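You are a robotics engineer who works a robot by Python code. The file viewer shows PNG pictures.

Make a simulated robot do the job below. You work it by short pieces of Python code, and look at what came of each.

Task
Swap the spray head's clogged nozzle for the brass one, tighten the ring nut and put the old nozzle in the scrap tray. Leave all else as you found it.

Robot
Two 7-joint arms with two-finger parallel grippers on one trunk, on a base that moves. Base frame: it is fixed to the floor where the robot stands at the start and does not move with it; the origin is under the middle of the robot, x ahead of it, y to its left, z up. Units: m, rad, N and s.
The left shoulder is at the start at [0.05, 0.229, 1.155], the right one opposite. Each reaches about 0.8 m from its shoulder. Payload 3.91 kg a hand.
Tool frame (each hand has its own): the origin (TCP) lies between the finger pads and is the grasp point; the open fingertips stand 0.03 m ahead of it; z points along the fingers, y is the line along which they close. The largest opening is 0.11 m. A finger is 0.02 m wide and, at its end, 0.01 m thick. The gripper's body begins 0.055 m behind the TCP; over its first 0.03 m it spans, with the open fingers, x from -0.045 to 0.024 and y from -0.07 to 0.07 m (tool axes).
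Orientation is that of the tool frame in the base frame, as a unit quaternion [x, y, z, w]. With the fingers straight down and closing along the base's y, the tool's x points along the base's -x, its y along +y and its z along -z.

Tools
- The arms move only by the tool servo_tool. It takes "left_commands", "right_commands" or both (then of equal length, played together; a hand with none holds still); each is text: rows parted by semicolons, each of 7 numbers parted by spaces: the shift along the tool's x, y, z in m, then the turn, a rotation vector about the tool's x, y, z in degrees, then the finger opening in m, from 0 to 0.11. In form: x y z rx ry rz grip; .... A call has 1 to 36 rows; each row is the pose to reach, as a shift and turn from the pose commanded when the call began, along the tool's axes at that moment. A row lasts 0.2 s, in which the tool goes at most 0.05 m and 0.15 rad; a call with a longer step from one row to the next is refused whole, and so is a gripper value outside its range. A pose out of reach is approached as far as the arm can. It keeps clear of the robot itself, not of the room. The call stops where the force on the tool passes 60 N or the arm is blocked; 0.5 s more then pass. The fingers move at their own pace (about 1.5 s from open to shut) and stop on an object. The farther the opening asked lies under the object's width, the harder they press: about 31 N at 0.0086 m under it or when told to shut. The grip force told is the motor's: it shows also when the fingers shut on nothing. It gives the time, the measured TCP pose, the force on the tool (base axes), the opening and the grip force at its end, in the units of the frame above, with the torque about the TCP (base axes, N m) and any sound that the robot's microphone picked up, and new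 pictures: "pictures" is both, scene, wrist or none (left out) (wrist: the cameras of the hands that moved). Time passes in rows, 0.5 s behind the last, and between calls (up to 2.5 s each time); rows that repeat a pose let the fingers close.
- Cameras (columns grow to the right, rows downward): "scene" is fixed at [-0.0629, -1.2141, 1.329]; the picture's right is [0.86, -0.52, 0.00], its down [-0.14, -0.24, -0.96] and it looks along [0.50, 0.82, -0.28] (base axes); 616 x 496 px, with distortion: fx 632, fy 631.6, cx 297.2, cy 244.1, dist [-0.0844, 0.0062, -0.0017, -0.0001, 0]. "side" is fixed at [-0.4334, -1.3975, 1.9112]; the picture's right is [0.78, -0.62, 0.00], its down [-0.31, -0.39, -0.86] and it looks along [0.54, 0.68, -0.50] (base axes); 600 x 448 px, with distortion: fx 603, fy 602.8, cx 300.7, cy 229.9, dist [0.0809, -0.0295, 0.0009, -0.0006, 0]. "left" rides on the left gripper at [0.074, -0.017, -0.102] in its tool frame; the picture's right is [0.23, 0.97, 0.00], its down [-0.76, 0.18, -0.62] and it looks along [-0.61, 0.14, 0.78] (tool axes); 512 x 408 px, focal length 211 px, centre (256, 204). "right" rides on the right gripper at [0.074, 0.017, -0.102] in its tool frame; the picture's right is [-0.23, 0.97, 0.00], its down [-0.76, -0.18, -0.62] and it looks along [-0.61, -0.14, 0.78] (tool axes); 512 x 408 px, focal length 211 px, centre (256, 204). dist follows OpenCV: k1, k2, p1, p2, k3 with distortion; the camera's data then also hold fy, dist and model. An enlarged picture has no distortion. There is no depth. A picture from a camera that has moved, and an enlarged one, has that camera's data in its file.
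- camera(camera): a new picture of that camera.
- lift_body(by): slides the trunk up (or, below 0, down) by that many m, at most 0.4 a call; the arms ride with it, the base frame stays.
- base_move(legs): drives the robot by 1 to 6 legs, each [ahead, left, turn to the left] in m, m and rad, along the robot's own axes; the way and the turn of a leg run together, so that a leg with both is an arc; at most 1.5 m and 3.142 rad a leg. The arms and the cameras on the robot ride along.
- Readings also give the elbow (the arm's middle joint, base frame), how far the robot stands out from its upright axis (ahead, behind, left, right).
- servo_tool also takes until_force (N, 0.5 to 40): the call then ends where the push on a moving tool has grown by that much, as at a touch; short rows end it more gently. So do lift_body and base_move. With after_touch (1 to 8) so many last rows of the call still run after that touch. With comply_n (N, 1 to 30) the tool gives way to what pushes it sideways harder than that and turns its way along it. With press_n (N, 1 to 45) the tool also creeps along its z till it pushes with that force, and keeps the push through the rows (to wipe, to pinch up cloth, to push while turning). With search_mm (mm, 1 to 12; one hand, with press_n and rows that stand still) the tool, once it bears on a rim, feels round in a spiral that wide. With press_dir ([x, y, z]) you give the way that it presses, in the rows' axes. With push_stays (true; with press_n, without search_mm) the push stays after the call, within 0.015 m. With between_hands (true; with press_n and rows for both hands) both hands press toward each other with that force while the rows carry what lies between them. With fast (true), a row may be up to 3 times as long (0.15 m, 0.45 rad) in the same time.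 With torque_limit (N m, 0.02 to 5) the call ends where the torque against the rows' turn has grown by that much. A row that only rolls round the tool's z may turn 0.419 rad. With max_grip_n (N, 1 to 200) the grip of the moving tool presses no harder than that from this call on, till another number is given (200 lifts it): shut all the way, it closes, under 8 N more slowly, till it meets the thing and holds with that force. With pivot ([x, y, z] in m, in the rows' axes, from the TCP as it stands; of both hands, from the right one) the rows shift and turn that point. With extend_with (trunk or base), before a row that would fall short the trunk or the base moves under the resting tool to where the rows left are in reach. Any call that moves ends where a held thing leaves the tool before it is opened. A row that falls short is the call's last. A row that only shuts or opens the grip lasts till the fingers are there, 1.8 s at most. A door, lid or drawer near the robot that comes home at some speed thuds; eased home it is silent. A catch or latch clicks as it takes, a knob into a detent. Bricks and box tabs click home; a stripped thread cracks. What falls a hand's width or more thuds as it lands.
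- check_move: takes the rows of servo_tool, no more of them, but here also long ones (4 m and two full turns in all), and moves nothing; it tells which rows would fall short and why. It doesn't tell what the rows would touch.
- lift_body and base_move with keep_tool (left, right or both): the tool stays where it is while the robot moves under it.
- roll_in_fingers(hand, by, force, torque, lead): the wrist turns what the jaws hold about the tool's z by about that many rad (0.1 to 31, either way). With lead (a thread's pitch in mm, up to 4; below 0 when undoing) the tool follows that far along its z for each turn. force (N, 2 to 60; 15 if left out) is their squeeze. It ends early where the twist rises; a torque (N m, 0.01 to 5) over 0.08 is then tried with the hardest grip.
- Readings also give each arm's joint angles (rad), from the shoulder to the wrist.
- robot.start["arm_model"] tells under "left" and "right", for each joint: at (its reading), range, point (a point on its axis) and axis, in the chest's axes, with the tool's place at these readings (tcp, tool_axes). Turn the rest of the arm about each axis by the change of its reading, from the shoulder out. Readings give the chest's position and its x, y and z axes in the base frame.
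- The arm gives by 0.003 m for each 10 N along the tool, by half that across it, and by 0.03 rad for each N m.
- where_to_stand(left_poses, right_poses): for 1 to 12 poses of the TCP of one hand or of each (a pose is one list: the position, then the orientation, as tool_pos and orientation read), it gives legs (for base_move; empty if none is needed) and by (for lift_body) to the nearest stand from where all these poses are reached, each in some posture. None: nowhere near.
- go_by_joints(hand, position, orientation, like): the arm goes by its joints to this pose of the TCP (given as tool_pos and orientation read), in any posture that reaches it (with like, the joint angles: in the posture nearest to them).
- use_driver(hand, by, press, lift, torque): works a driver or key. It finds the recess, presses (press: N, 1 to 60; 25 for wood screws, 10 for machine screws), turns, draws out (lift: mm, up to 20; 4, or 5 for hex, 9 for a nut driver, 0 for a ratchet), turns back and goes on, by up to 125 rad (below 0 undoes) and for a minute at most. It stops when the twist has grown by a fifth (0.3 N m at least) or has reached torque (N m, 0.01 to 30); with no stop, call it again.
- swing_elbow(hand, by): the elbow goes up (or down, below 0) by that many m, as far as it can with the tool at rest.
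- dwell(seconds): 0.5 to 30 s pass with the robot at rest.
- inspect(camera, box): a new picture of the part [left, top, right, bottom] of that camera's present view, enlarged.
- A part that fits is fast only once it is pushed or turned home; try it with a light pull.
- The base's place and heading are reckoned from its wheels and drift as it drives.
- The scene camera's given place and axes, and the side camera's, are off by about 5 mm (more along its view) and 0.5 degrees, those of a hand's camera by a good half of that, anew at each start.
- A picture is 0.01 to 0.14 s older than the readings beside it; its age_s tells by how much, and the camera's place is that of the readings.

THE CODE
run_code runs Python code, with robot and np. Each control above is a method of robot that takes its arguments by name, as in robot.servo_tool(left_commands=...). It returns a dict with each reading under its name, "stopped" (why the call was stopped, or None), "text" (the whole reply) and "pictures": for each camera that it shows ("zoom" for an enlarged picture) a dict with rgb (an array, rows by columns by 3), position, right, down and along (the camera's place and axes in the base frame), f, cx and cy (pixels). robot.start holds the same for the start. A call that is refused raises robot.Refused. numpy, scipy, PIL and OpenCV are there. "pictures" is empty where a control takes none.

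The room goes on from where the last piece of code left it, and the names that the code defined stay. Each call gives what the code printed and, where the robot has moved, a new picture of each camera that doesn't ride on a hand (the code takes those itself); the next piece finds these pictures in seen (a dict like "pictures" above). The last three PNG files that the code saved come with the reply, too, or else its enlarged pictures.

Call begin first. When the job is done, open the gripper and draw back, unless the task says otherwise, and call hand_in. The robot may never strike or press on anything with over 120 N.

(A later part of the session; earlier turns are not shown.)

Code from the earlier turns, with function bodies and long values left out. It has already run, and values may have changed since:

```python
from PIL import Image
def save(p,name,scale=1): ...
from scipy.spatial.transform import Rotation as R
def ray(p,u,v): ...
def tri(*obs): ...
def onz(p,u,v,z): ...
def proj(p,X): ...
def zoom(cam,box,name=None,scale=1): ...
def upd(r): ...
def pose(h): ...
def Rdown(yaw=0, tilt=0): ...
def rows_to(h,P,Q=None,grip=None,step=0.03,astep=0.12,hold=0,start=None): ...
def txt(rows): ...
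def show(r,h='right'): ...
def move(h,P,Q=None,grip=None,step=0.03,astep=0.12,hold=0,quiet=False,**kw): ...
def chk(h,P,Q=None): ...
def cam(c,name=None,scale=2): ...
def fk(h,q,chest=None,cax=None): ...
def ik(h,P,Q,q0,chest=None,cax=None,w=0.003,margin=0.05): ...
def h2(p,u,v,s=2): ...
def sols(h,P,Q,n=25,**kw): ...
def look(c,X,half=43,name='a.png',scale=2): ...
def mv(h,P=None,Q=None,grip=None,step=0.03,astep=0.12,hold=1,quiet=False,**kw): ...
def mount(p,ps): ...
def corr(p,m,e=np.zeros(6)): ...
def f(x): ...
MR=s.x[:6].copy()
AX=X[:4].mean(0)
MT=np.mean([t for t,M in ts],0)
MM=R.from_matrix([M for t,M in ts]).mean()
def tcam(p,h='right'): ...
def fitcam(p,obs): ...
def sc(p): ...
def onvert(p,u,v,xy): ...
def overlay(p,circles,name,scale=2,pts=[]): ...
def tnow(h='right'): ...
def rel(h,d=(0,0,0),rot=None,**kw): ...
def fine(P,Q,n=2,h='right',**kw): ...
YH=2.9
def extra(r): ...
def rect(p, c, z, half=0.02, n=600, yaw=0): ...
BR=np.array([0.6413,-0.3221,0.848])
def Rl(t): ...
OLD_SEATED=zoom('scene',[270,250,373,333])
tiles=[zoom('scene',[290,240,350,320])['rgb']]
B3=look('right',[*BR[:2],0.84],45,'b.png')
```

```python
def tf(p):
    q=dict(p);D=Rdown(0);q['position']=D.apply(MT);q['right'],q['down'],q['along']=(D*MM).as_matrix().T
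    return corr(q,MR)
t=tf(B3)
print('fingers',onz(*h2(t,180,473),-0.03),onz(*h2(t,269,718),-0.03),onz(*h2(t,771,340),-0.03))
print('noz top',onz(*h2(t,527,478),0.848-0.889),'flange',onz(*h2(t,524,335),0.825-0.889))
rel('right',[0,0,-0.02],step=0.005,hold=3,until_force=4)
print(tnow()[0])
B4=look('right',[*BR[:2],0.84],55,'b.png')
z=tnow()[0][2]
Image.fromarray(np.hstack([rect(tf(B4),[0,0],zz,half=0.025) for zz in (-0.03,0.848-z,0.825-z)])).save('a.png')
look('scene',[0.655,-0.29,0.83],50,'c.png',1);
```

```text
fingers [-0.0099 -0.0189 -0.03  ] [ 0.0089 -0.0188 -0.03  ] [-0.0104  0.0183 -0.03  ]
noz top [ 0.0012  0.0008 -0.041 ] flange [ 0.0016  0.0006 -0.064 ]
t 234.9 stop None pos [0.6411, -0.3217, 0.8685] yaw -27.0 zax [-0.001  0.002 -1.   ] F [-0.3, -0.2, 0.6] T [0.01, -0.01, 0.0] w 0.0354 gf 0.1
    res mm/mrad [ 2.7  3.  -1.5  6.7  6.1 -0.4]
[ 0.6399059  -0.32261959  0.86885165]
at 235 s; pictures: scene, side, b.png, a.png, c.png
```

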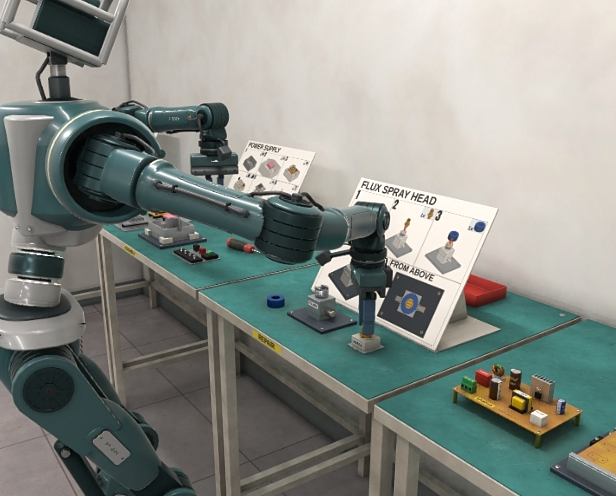

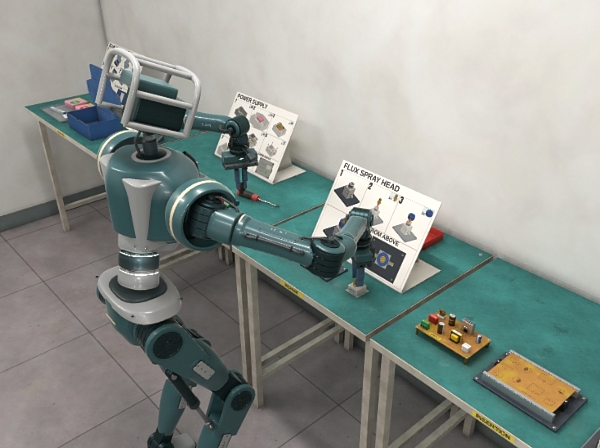

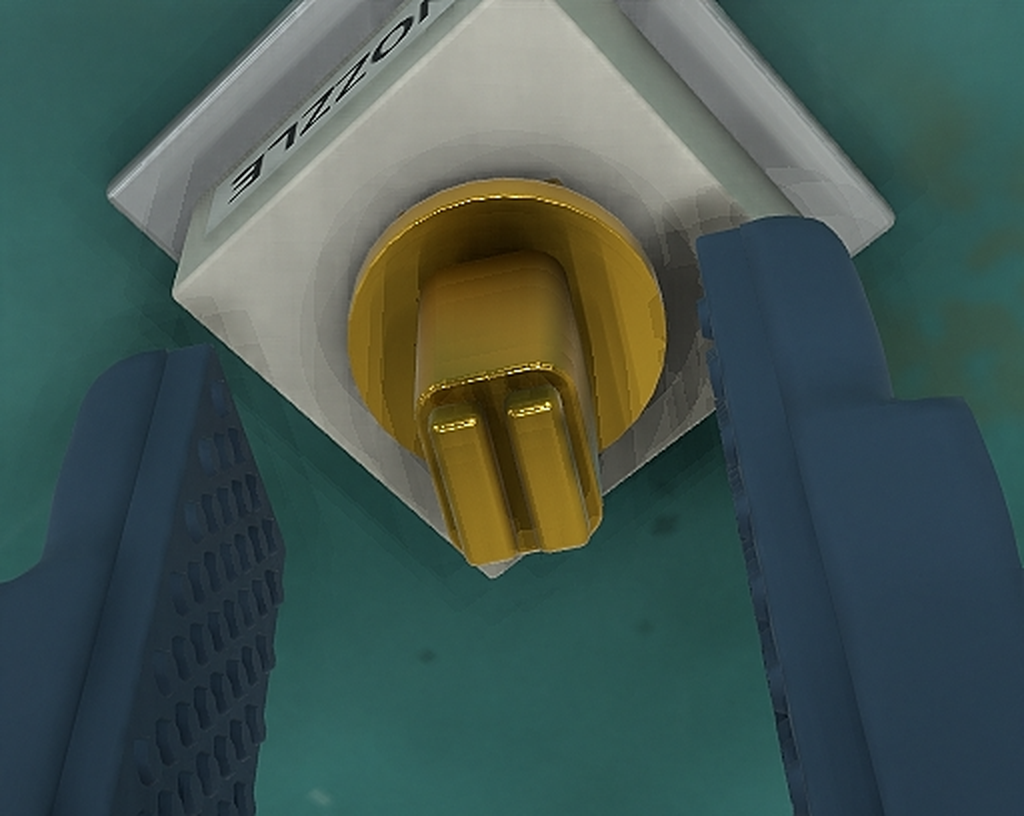

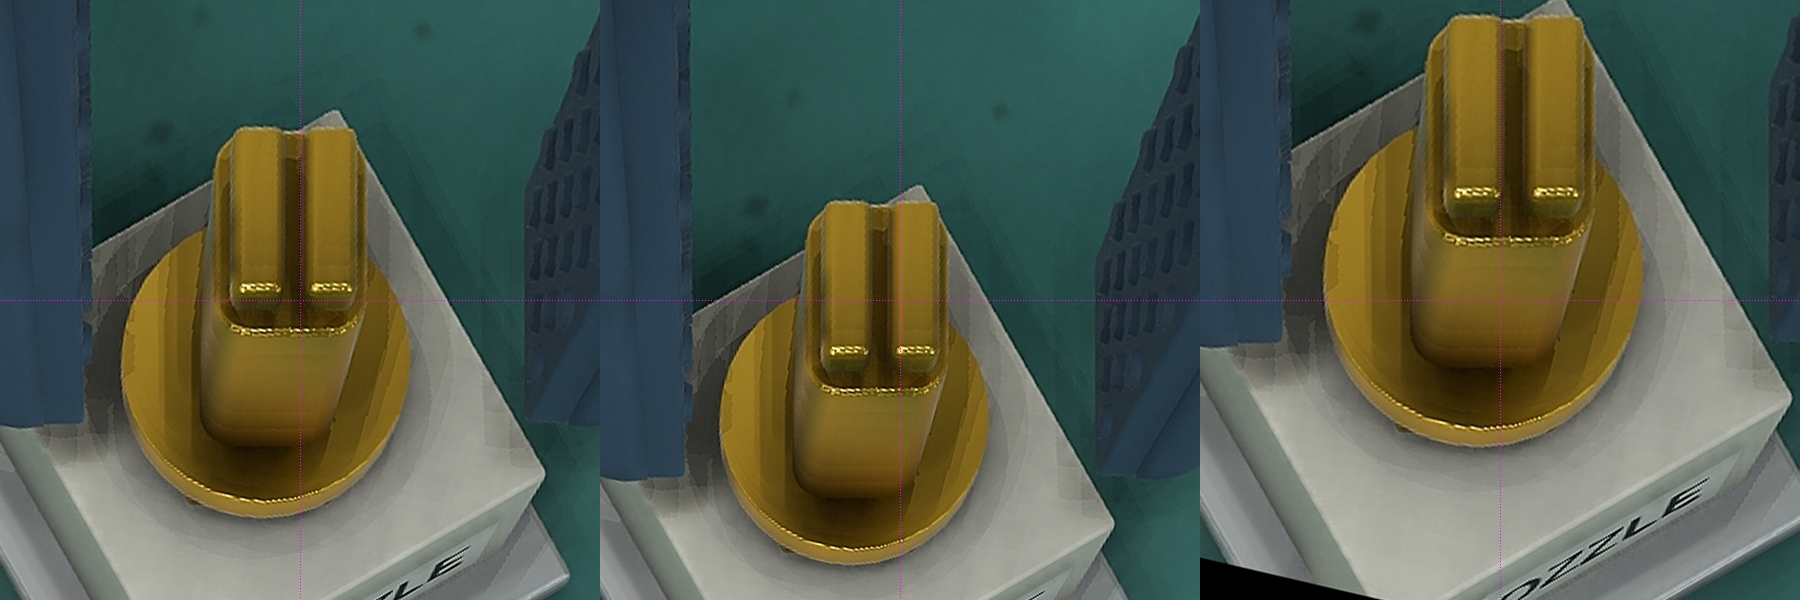

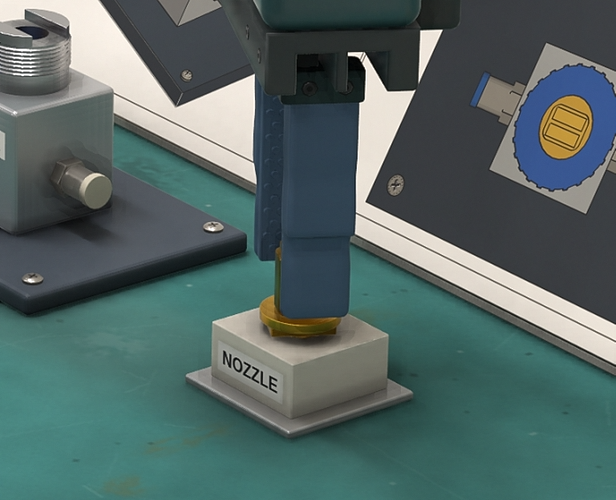

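```python
d=R.from_euler('z',-27,degrees=True).apply([0.002,0.0019,0])
rel('right',d,hold=1)
rel('right',[0,0,-0.011],grip=0.022,step=0.002,hold=3,until_force=4)
print(tnow()[0])
B4=look('right',[*BR[:2],0.84],55,None)
z=tnow()[0][2]
Image.fromarray(np.hstack([rect(tf(B4),[0,0],zz,half=0.025) for zz in (-0.03,0.848-z,0.825-z)])).save('a.png')
look('scene',[0.655,-0.29,0.83],50,'c.png',2);
```

```text
t 235.5 stop None pos [0.6438, -0.3227, 0.8681] yaw -27.0 zax [-0.001  0.002 -1.   ] F [-0.3, 0.1, 0.5] T [0.03, -0.02, -0.01] w 0.0354 gf 0.1
    res mm/mrad [ 2.7  1.3 -1.9  6.7  6.1 -0.4]
t 237.5 stop None pos [0.6433, -0.3217, 0.8594] yaw -27.0 zax [-0.001  0.002 -1.   ] F [0.9, -0.8, 1.3] T [-0.05, 0.0, -0.01] w 0.022 gf 0.3
    res mm/mrad [ 2.2  2.3  0.4  6.7  6.1 -0.4]
[ 0.6422791  -0.32244509  0.85848188]
at 238 s; pictures: scene, side, a.png, c.png
```

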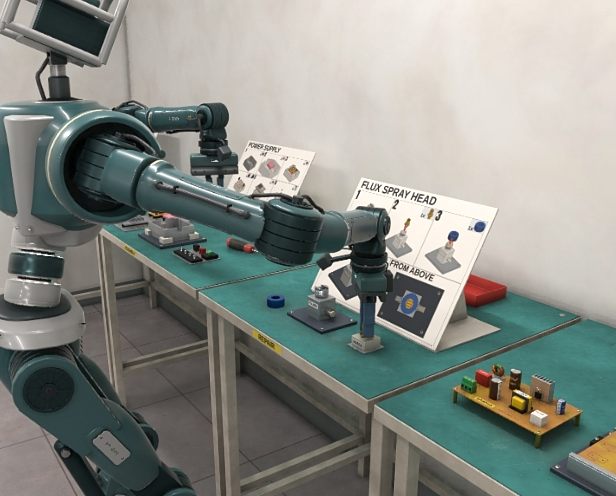

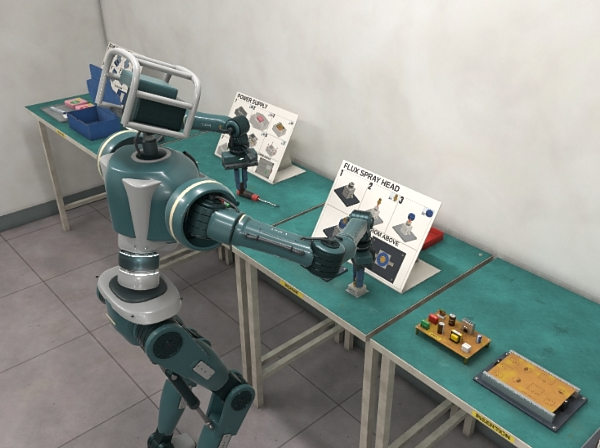

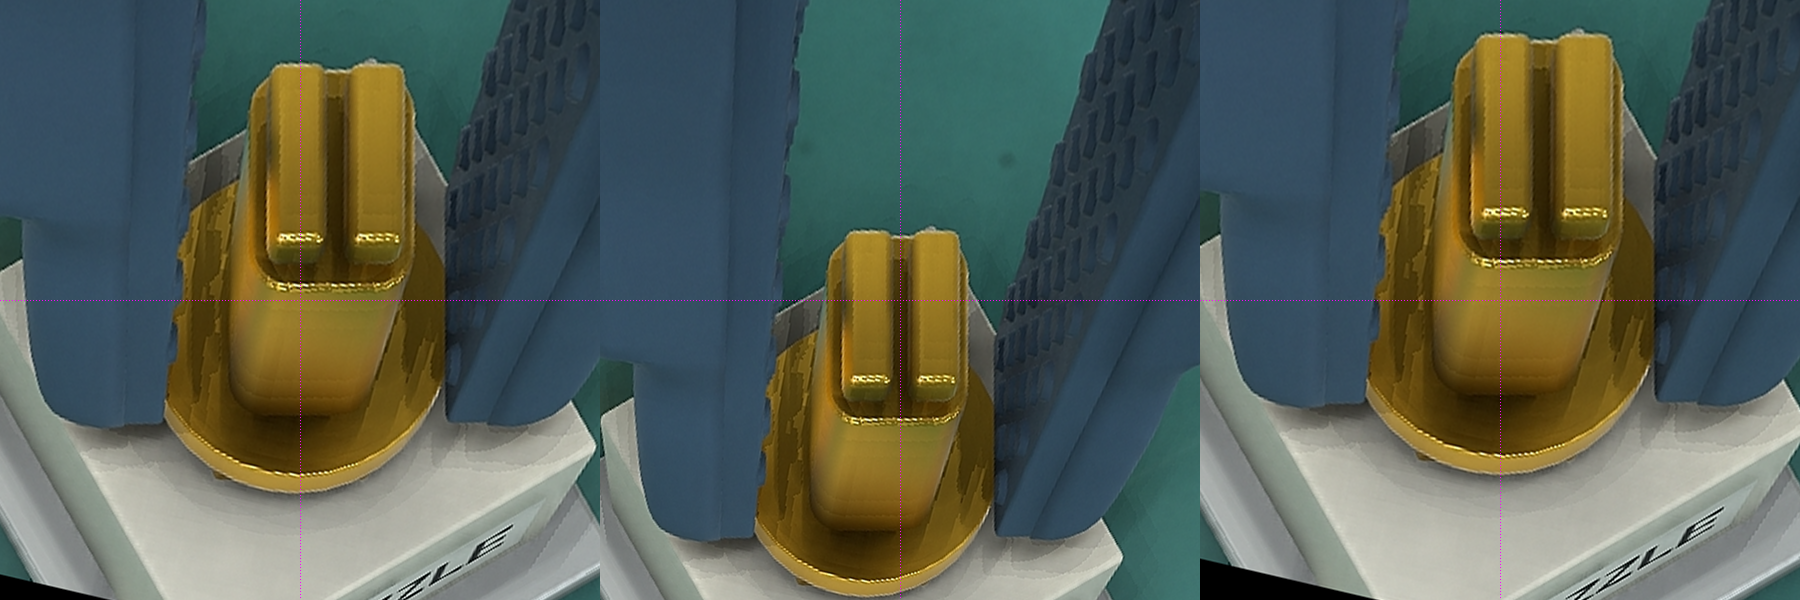

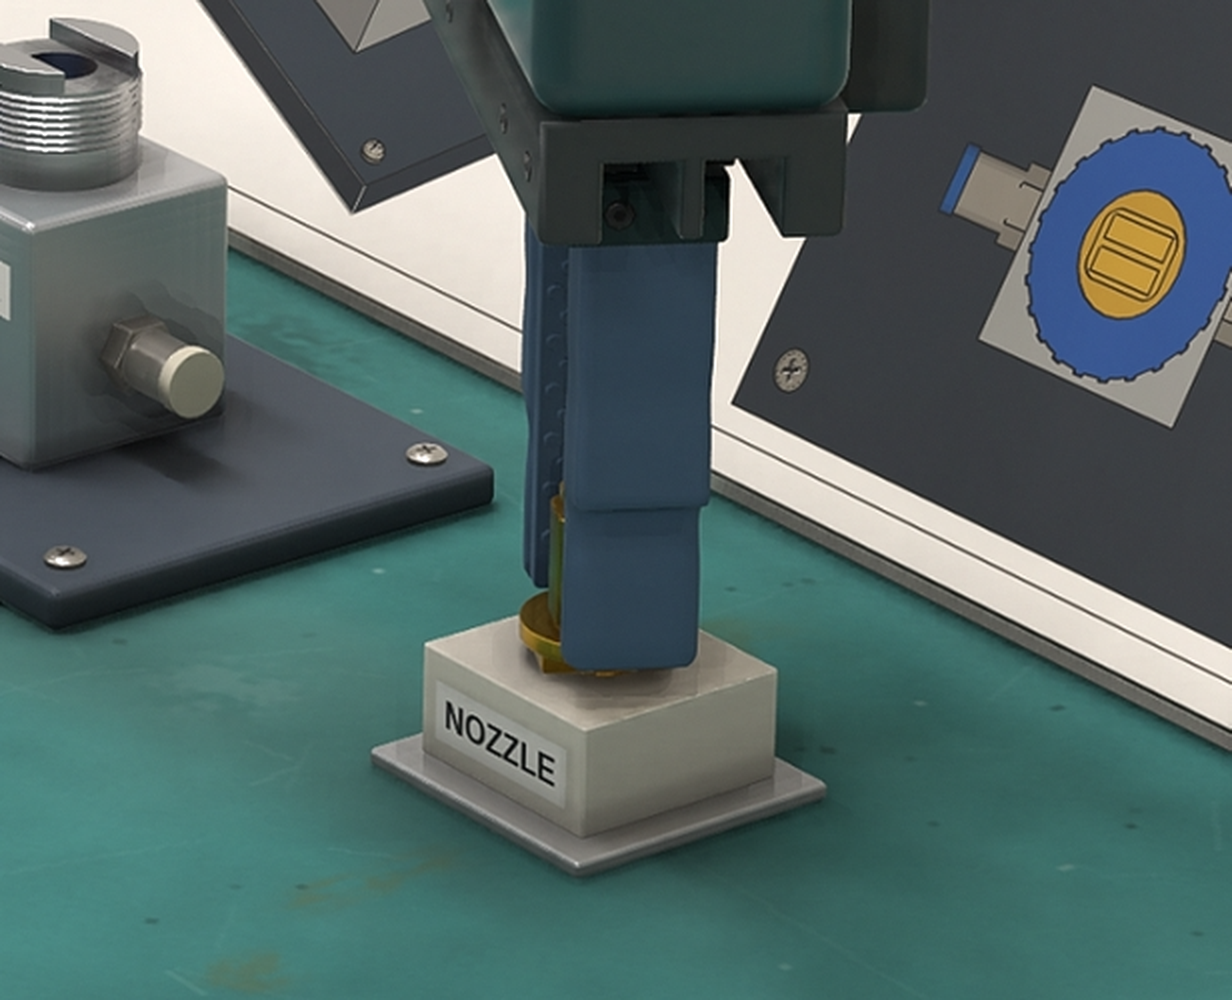

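```python
rel('right',[0,0,0.001],hold=1)
mv('right',grip=0.0,hold=7,max_grip_n=200)
BG=look('right',[*BR[:2],0.84],55,None);print(tnow()[0])
tiles=[zoom('scene',[335,285,395,365])['rgb']]
for i in range(7):
    r=rel('right',[0,0,0.003],step=0.001,hold=1,until_force=6)
    if i%2==0: tiles.append(zoom('scene',[335,285,395,365])['rgb'])
    if r['stopped']: break
Image.fromarray(np.hstack([t[:,t.shape[1]//2-130:t.shape[1]//2+130] for t in tiles])).save('a.png')
B5=look('right',pose('right')[0]-[0,0,0.02],55,None)
Image.fromarray(np.hstack([rect(tf(b),[0,0],-0.011,half=0.025) for b in (BG,B5)])).save('b.png')
```

```text
t 238.0 stop None pos [0.642, -0.3224, 0.8588] yaw -27.0 zax [-0.004  0.001 -1.   ] F [-0.6, -0.2, 0.0] T [-0.02, -0.03, -0.02] w 0.022 gf 0.0
    res mm/mrad [ 0.9  1.6 -1.2  5.3  8.5 -0.4]
t 240.0 stop None pos [0.6432, -0.322, 0.8587] yaw -27.0 zax [-0.003  0.003 -1.   ] F [0.1, -0.7, 0.4] T [0.0, -0.02, 0.0] w 0.0111 gf 31.0
    res mm/mrad [ 2.1  2.  -1.3  7.2  8.  -0.4]
[ 0.64086782 -0.32191708  0.85965918]
t 241.2 stop None pos [0.6428, -0.3231, 0.861] yaw -27.0 zax [-0.003  0.003 -1.   ] F [0.5, 0.9, -0.1] T [0.04, -0.03, 0.0] w 0.0111 gf 31.0
    res mm/mrad [ 1.7  0.9 -2.   7.2  8.  -0.4]
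t 242.4 stop None pos [0.641, -0.3219, 0.8636] yaw -27.0 zax [ 0.003  0.003 -1.   ] F [1.4, 2.4, -1.8] T [0.12, -0.06, 0.02] w 0.0111 gf 31.2
    res mm/mrad [-0.1  2.1 -2.4  7.8  1.7 -0.4]
t 243.6 stop None pos [0.6422, -0.3218, 0.8651] yaw -27.1 zax [ 0.     0.002 -1.   ] F [0.4, 0.7, -0.7] T [0.03, 0.03, 0.01] w 0.0111 gf 30.4
    res mm/mrad [ 1.1  2.2 -3.9  6.3  4.1 -2.4]
t 244.8 stop None pos [0.6415, -0.3222, 0.8692] yaw -27.1 zax [ 0.001  0.004 -1.   ] F [-0.9, 1.0, -0.7] T [0.08, -0.04, -0.03] w 0.0111 gf 30.3
    res mm/mrad [ 0.4  1.8 -2.8  8.2  3.7 -2.4]
t 246.0 stop None pos [0.6433, -0.3216, 0.8735] yaw -27.1 zax [ 0.002  0.001 -1.   ] F [0.6, -0.4, -0.4] T [0.0, 0.01, 0.0] w 0.0111 gf 30.9
    res mm/mrad [ 2.2  2.4 -1.5  5.8  2.2 -2.4]
t 247.2 stop None pos [0.642, -0.3229, 0.8759] yaw -27.1 zax [ 0.002  0.001 -1.   ] F [-0.3, 0.1, -1.2] T [0.02, -0.02, -0.02] w 0.0111 gf 30.6
    res mm/mrad [ 0.9  1.1 -2.1  5.8  2.2 -2.4]
t 248.4 stop None pos [0.6435, -0.3237, 0.8782] yaw -27.1 zax [ 0.     0.002 -1.   ] F [0.9, -0.3, -0.4] T [-0.01, 0.0, 0.03] w 0.0111 gf 31.0
    res mm/mrad [ 2.4  0.3 -2.8  6.3  4.1 -2.4]
at 248 s; pictures: scene, side, a.png, b.png
```

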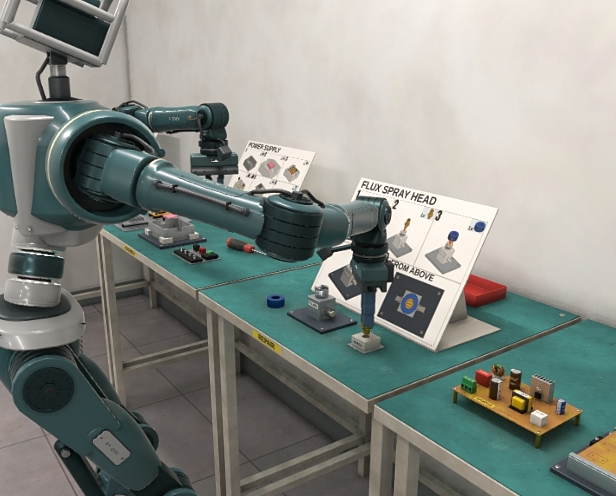

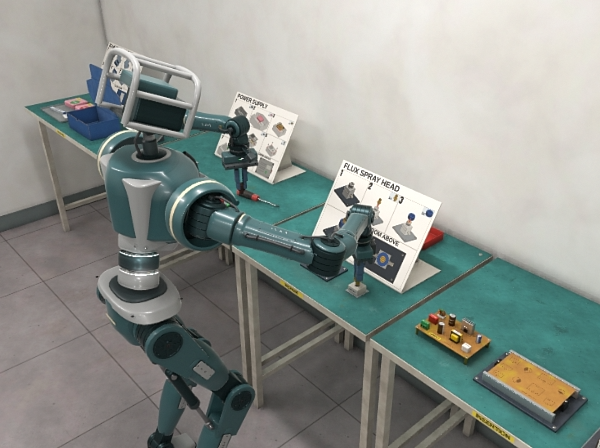

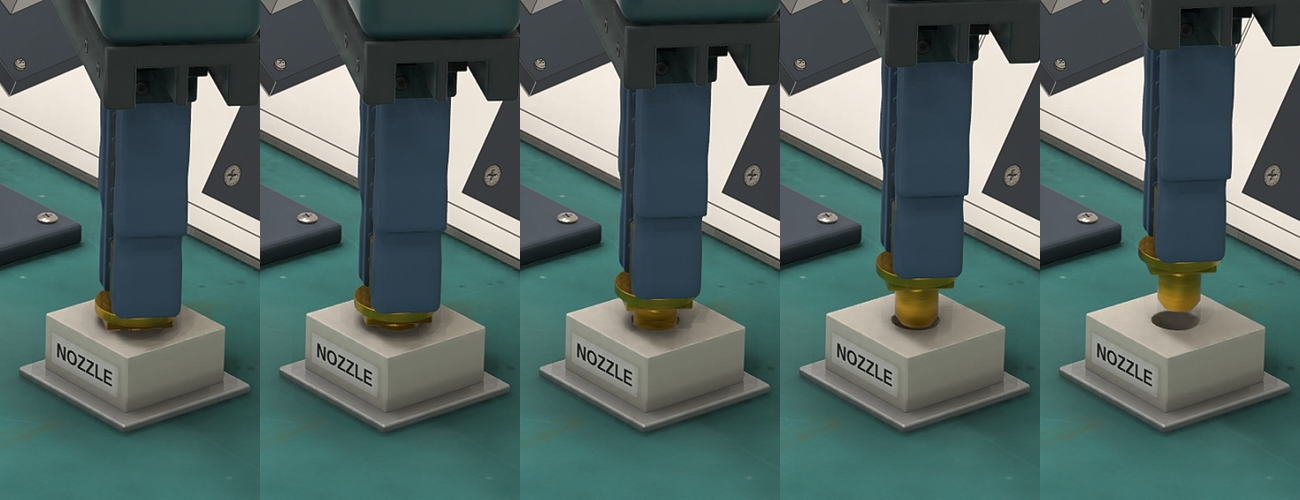

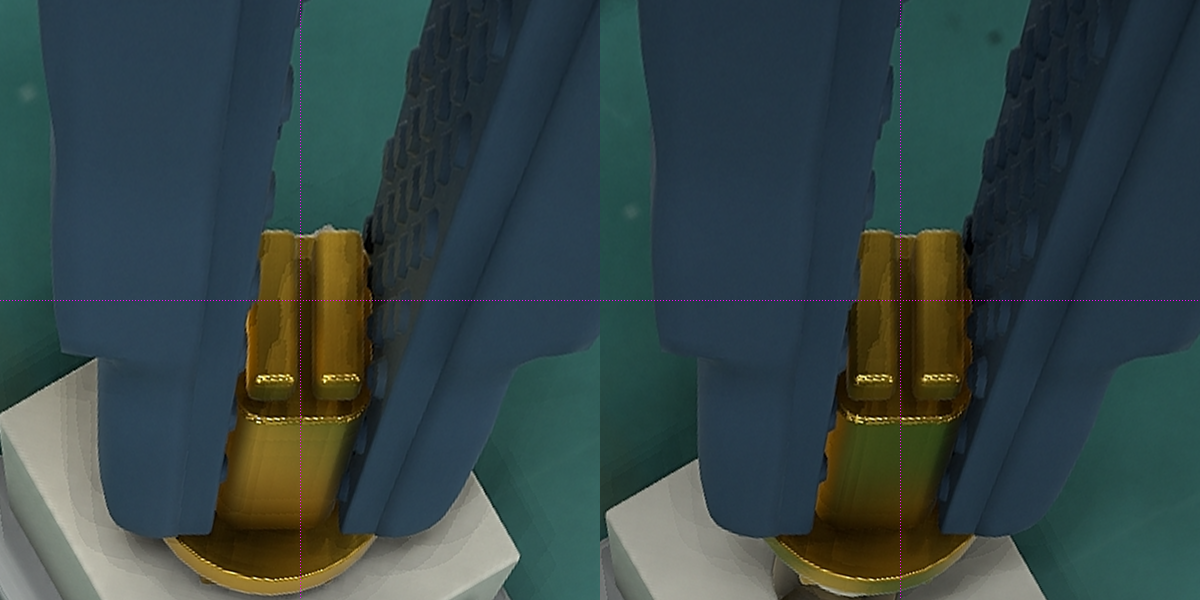

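```python
rel('right',[0,0,0.08],step=0.012)
mv('right',[*AX[:2],0.96],Rdown(YH-90),step=0.018,hold=3)
fine([*AX[:2],0.96],Rdown(YH-90),n=1)
rel('right',[0,0,-0.026],step=0.004,hold=3,until_force=3)
def view_head(zs=(0.874,0.8705)):
    P,Q=tnow();print('tool',P.round(4),'rot err',((Q*Rdown(YH-90).inv()).as_rotvec()*1000).round(1))
    b=look('right',[*AX[:2],0.875],55,None)
    Image.fromarray(np.hstack([rect(tf(b),[0,0],zz-P[2],half=0.025) for zz in zs])).save('b.png')
    s=zoom('scene',[270,240,373,323],'a.png',2)
    return b,s
b,s=view_head()
```

```text
t 250.2 stop None pos [0.6417, -0.3242, 0.9583] yaw -27.1 zax [ 0.  0. -1.] F [0.6, 0.5, -1.1] T [-0.02, -0.02, 0.03] w 0.0111 gf 31.4
    res mm/mrad [ 0.6 -0.2 -2.7  4.3  4.6 -2.4]
t 252.8 stop None pos [0.6457, -0.16, 0.9582] yaw -87.1 zax [ 0.001  0.001 -1.   ] F [0.0, 0.0, -1.2] T [0.01, 0.01, -0.04] w 0.0111 gf 31.0
    res mm/mrad [ 2.   1.4 -1.8  1.4 -1.4  0.3]
err mm [ 0.7 -0.8  1.2] mrad [ 1.2 -0.9  0.1]
t 255.9 stop None pos [0.6421, -0.1621, 0.9354] yaw -87.1 zax [ 0.001  0.001 -1.   ] F [0.1, 0.2, -0.5] T [0.01, -0.01, -0.01] w 0.0111 gf 30.9
    res mm/mrad [ 1.7  0.8 -0.2  3.6 -1.2 -1.5]
tool [ 0.6414 -0.1622  0.9348] rot err [1.5 0.8 0.1]
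at 256 s; pictures: scene, side, b.png, a.png
```

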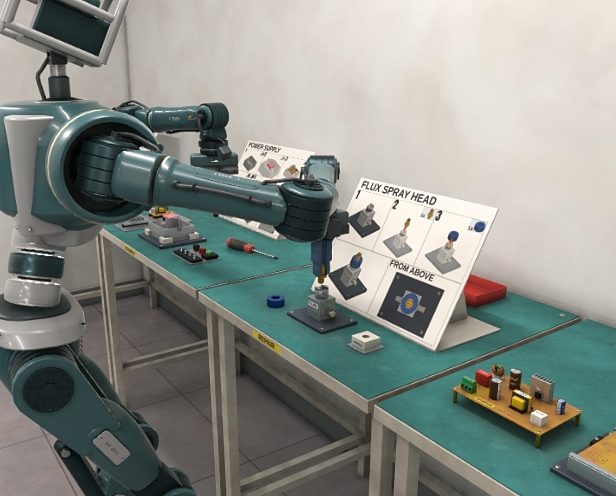

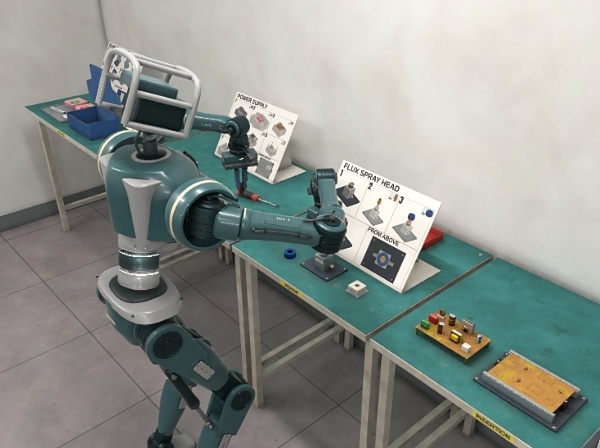

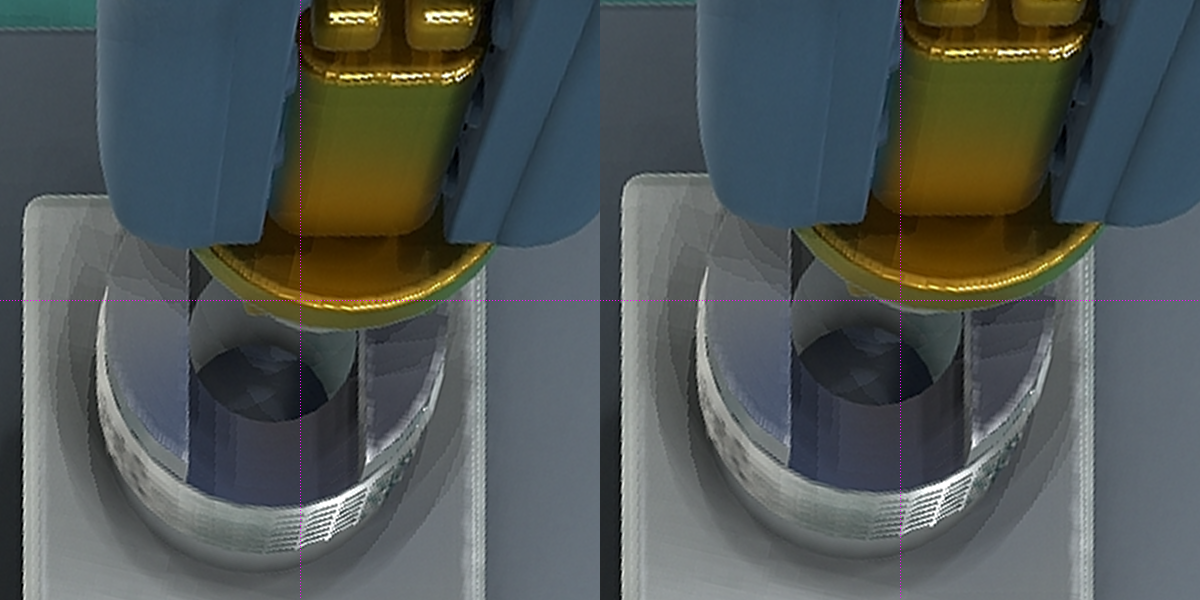

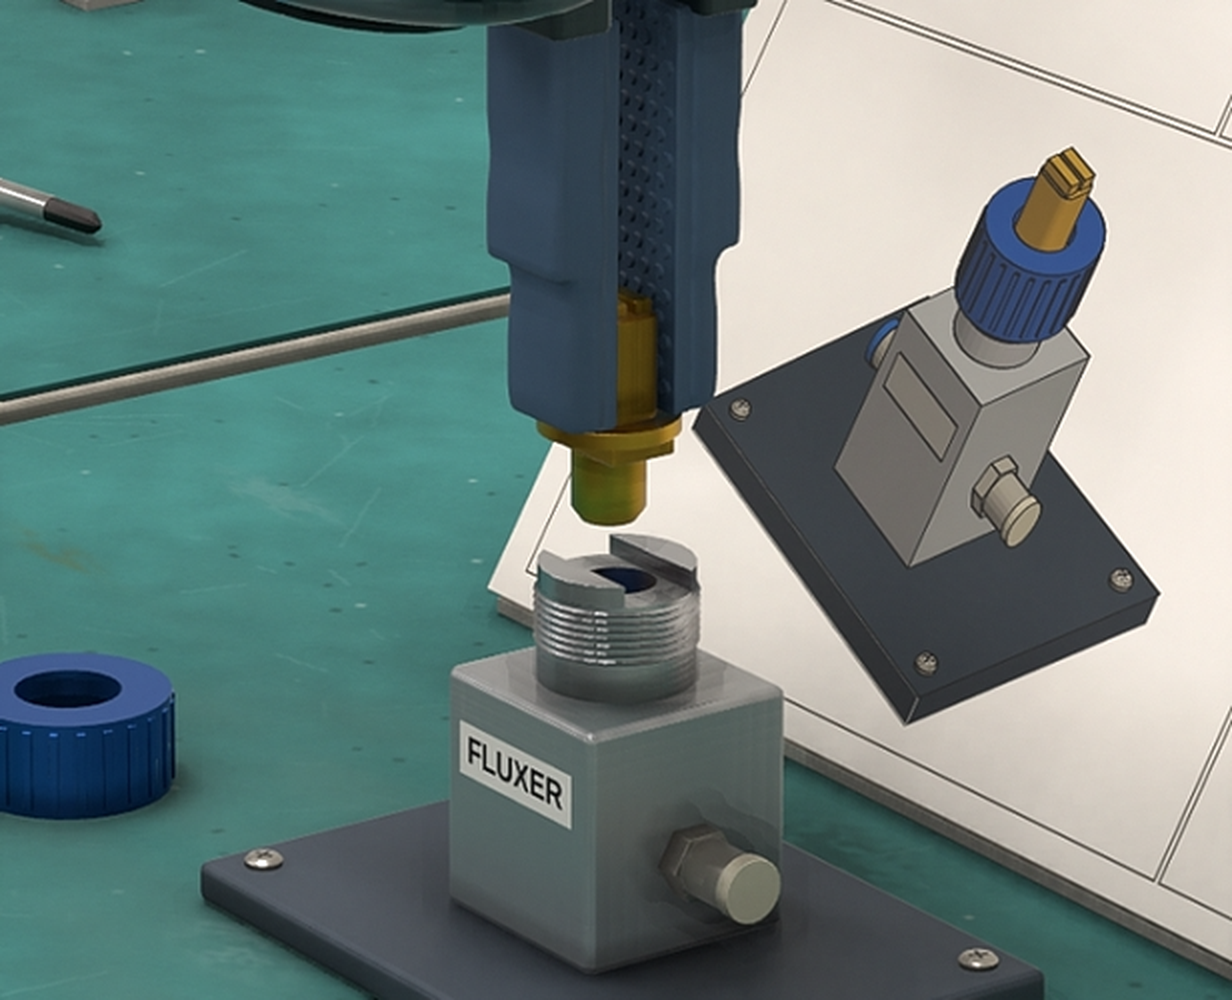

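```python
rel('right',[0.0023,0.0007,0],hold=1)
rel('right',[0,0,-0.007],step=0.0015,hold=2,until_force=3)
b,s=view_head()
```

```text
t 256.5 stop None pos [0.6455, -0.1608, 0.9349] yaw -87.1 zax [-0.001  0.001 -1.   ] F [0.7, 0.3, -0.6] T [-0.02, 0.01, -0.01] w 0.0111 gf 30.6
    res mm/mrad [ 2.8  1.4 -0.7  3.6  1.6 -1.5]
t 258.0 stop None pos [0.6438, -0.1618, 0.9263] yaw -87.1 zax [-0.001  0.001 -1.   ] F [0.0, -0.3, -0.4] T [-0.01, 0.03, -0.03] w 0.0111 gf 31.0
    res mm/mrad [ 1.1  0.4 -2.3  3.6  1.6 -1.5]
tool [ 0.6444 -0.1625  0.9271] rot err [1.1 1.4 0.1]
at 258 s; pictures: scene, side, b.png, a.png
```

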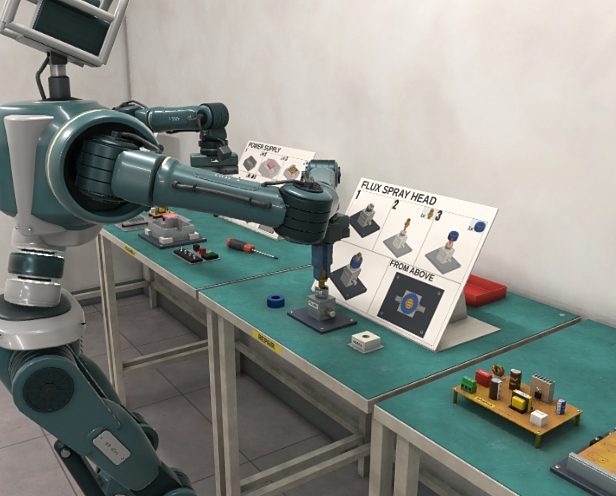

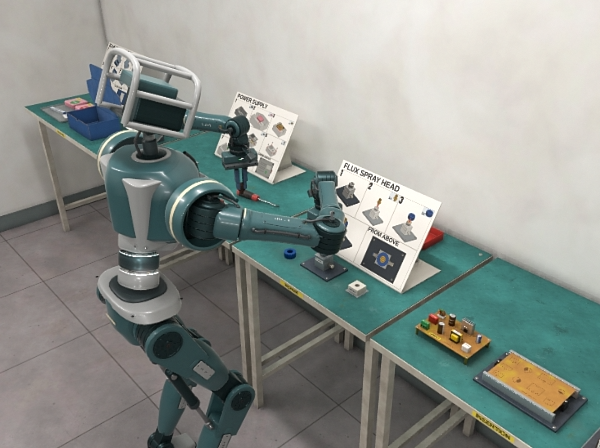

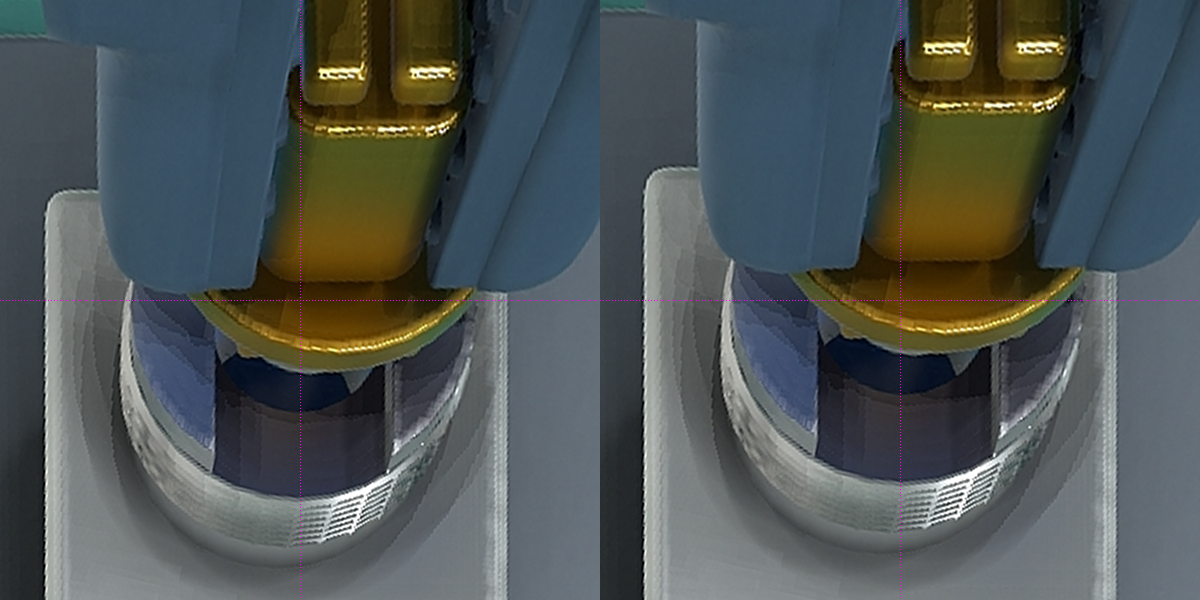

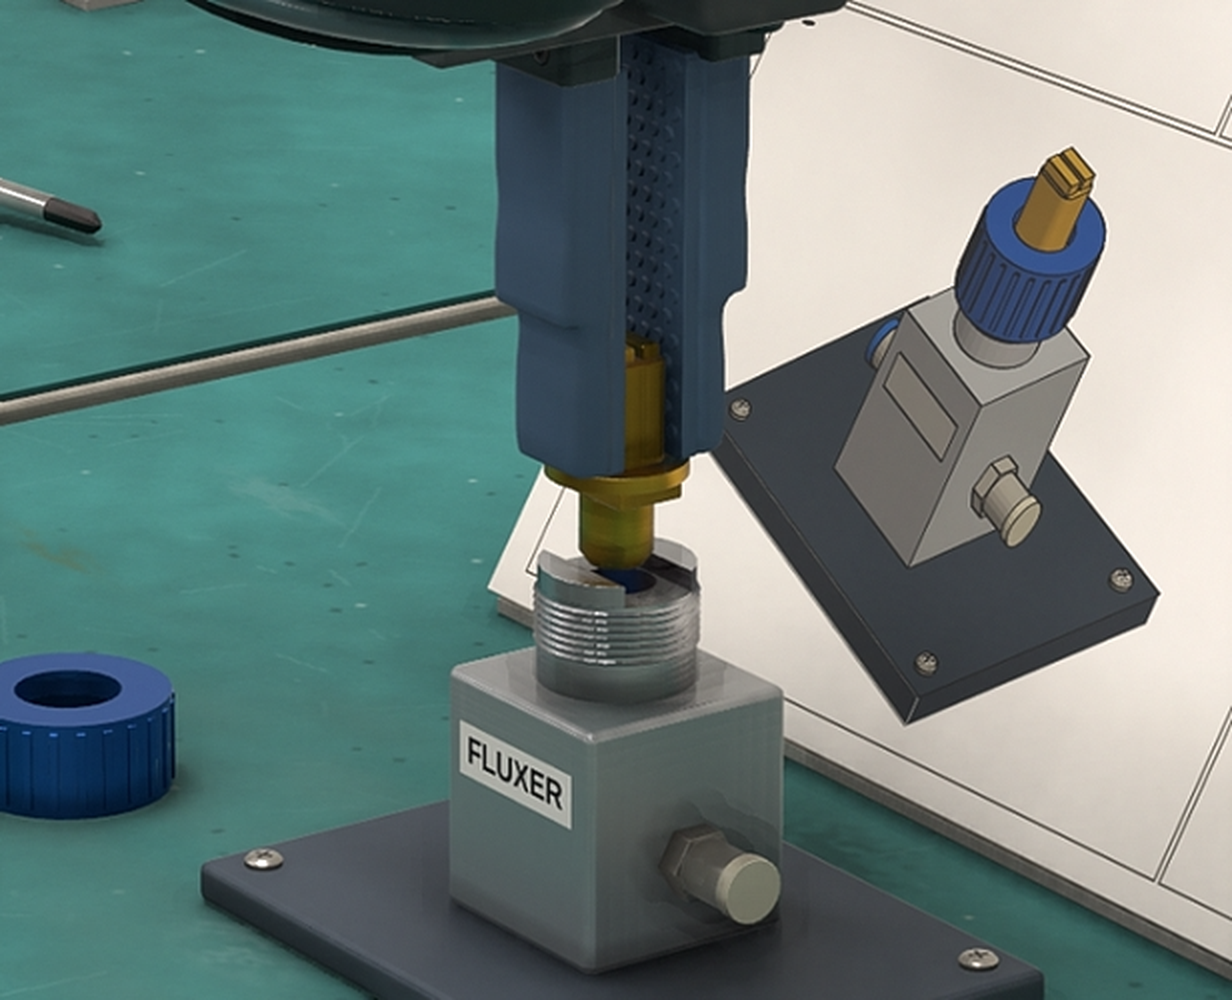

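```python
for i in range(7):
    r=rel('right',[0,0,-0.003],step=0.001,hold=1,until_force=5)
    if r['stopped']: break
b,s=view_head()
```

```text
t 259.2 stop None pos [0.6446, -0.1617, 0.9237] yaw -87.1 zax [ 0.001  0.001 -1.   ] F [-0.5, 0.7, -0.4] T [0.0, -0.03, 0.0] w 0.0111 gf 31.2
    res mm/mrad [ 1.9  0.5 -1.9  3.6 -1.2 -1.5]
t 260.5 stop None pos [0.6456, -0.1602, 0.9198] yaw -87.1 zax [ 0.  0. -1.] F [-0.2, -0.7, -0.3] T [-0.04, 0.01, 0.0] w 0.0111 gf 31.5
    res mm/mrad [ 2.9  2.  -2.8  2.2  0.1 -1.5]
t 261.7 stop None pos [0.6456, -0.1631, 0.9174] yaw -87.1 zax [-0.001  0.001 -1.   ] F [0.6, 0.0, -0.4] T [0.0, -0.05, 0.04] w 0.0111 gf 30.8
    res mm/mrad [ 2.9 -0.9 -2.2  3.6  1.6 -1.5]
t 262.9 stop None pos [0.6438, -0.1621, 0.9159] yaw -87.1 zax [ 0.001  0.001 -1.   ] F [-0.9, 0.1, -0.9] T [0.0, 0.01, 0.0] w 0.0111 gf 30.6
    res mm/mrad [ 1.1  0.1 -0.7  3.6 -1.2 -1.5]
t 264.2 stop None pos [0.6442, -0.1613, 0.9124] yaw -87.1 zax [ 0.001  0.001 -1.   ] F [2.1, -0.5, 0.0] T [-0.01, -0.09, -0.03] w 0.0111 gf 31.2
    res mm/mrad [ 1.5  0.9 -1.2  3.6 -1.2 -1.5]
t 265.4 stop None pos [0.6441, -0.161, 0.91] yaw -87.1 zax [ 0.003  0.    -1.   ] F [2.4, -1.5, 0.8] T [-0.01, -0.05, -0.02] w 0.0111 gf 30.9
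    res mm/mrad [ 1.4  1.2 -0.6  2.3 -2.7 -1.5]
t 266.9 stop stopped in row 5 (right hand): the force on the tool changed by as much as was asked; the commanded pose now lies on the row's line, as far along as the tool got pos [0.6442, -0.161, 0.91] yaw -87.1 zax [ 0.001  0.001 -1.   ] F [-0.4, -0.7, 0.1] T [-0.02, -0.03, -0.02] w 0.0111 gf 30.8
    res mm/mrad [ 1.5  1.2  2.4  3.6 -1.2 -1.5]
tool [ 0.6445 -0.1621  0.9099] rot err [1.1 0.4 0.1]
at 267 s; pictures: scene, side, b.png, a.png
```

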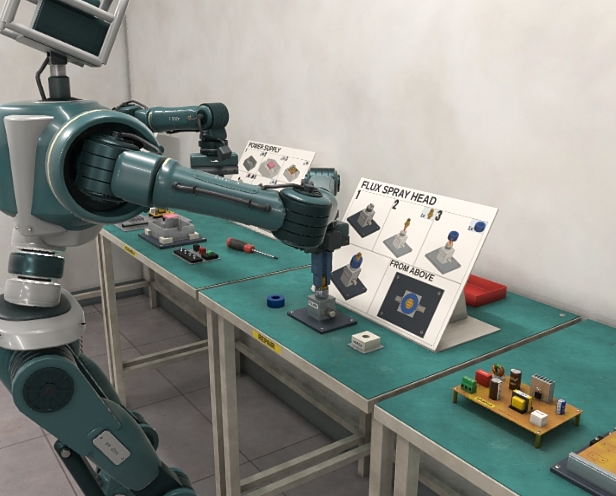

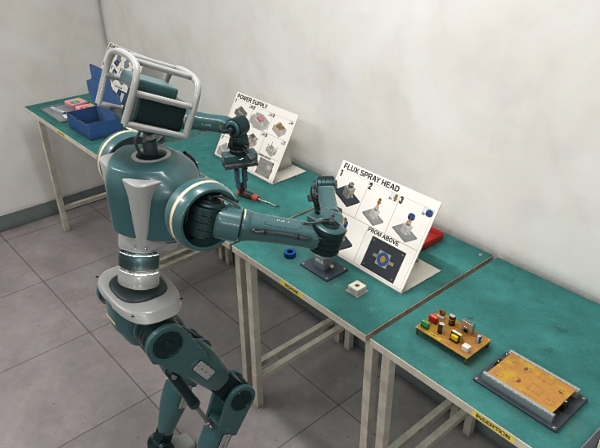

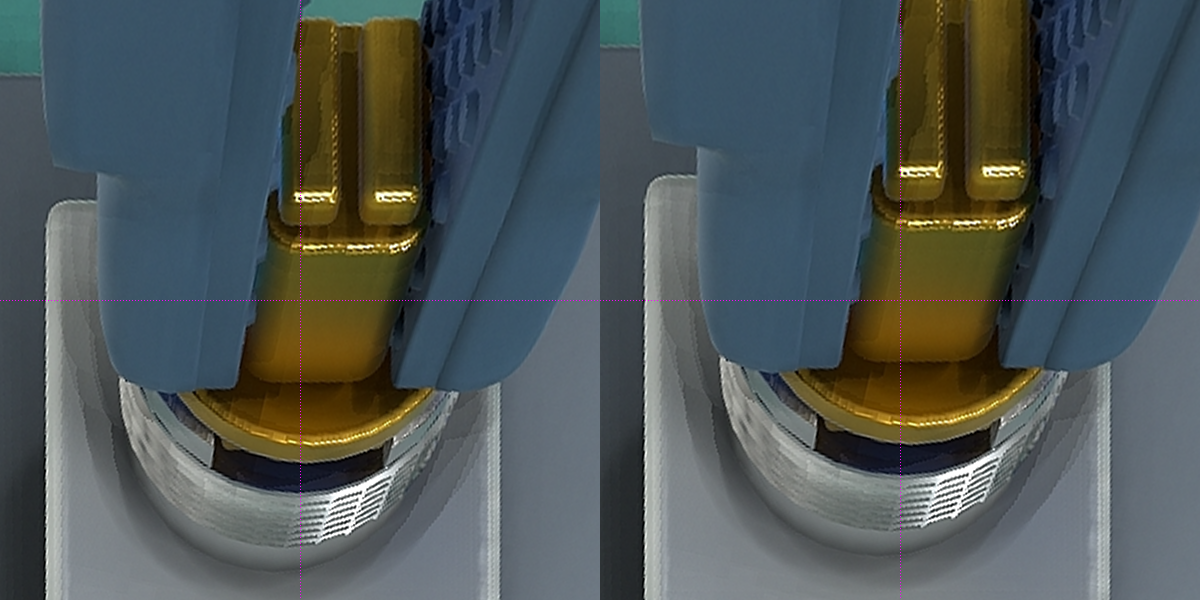

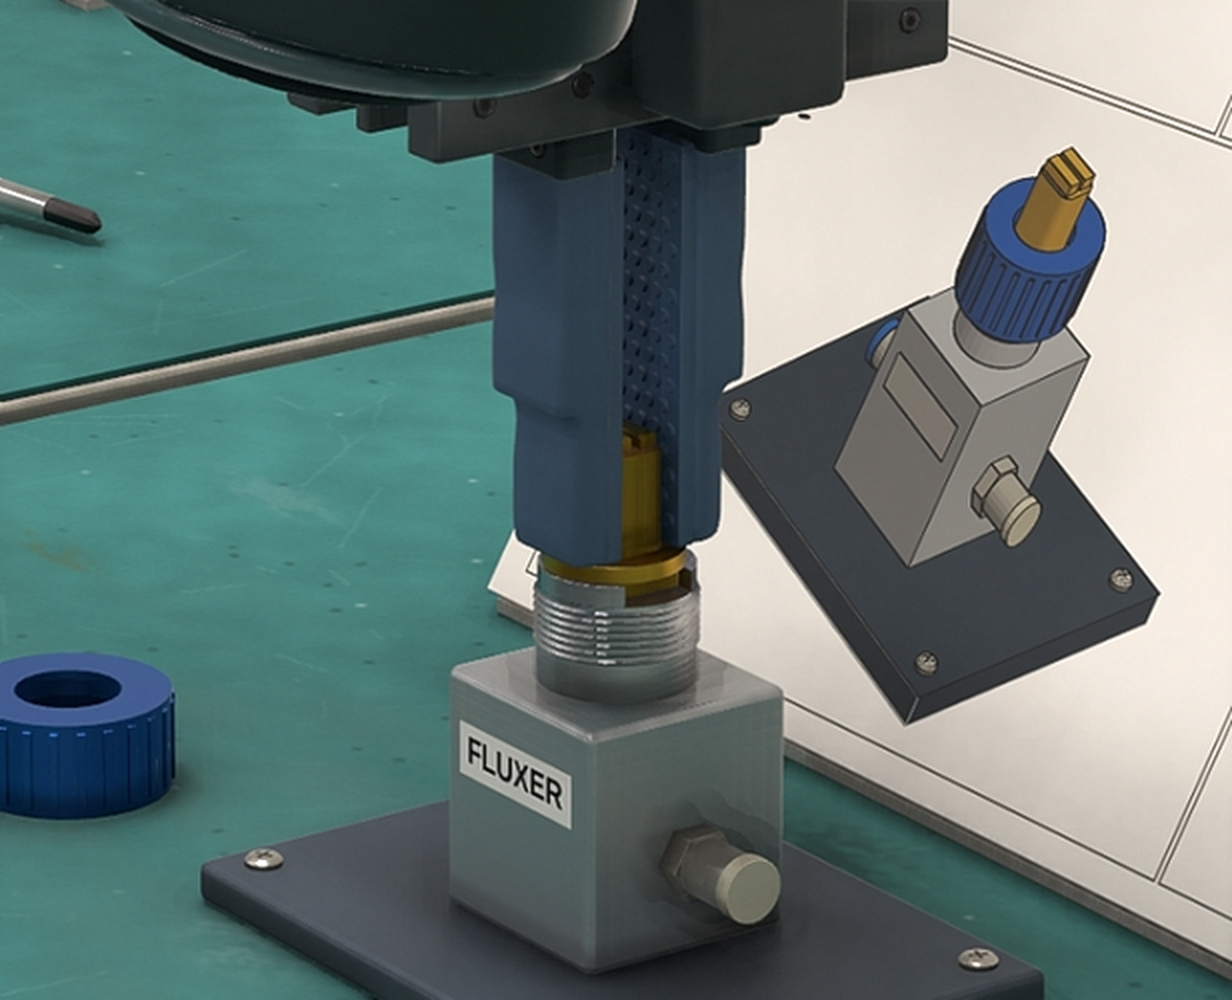

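```python
rel('right',[0.0004,0,0],hold=1)
mv('right',grip=0.04,hold=5)
rel('right',[0,0,0.05],step=0.008,hold=2)
NEW_SEATED=zoom('scene',[270,250,373,333])
Image.fromarray(np.hstack([p['rgb'][120:330,220:400] for p in (OLD_SEATED,NEW_SEATED)])).resize((1440,840),Image.LANCZOS).save('a.png')
b=look('right',[*AX[:2],0.885],45,'b.png')
```

```text
t 267.4 stop None pos [0.6454, -0.1623, 0.9083] yaw -87.1 zax [-0.001  0.001 -1.   ] F [-0.4, -0.5, 0.0] T [-0.01, -0.04, 0.0] w 0.0111 gf 31.2
    res mm/mrad [ 0.8 -1.3 -1.7 -0.1  2.8  0. ]
t 269.2 stop None pos [0.6455, -0.1623, 0.9083] yaw -87.1 zax [-0.001  0.001 -1.   ] F [1.0, 0.5, 0.8] T [-0.01, 0.0, -0.02] w 0.0402 gf 0.1
    res mm/mrad [ 0.9 -1.3 -1.7 -0.1  2.8  0. ]
t 271.1 stop None pos [0.6434, -0.162, 0.9595] yaw -87.1 zax [-0.001  0.001 -1.   ] F [-0.9, -0.1, 0.3] T [0.0, 0.02, 0.0] w 0.0402 gf 0.0
    res mm/mrad [-1.2 -1.  -0.5 -0.1  2.8  0. ]
at 271 s; pictures: scene, side, a.png, b.png
```

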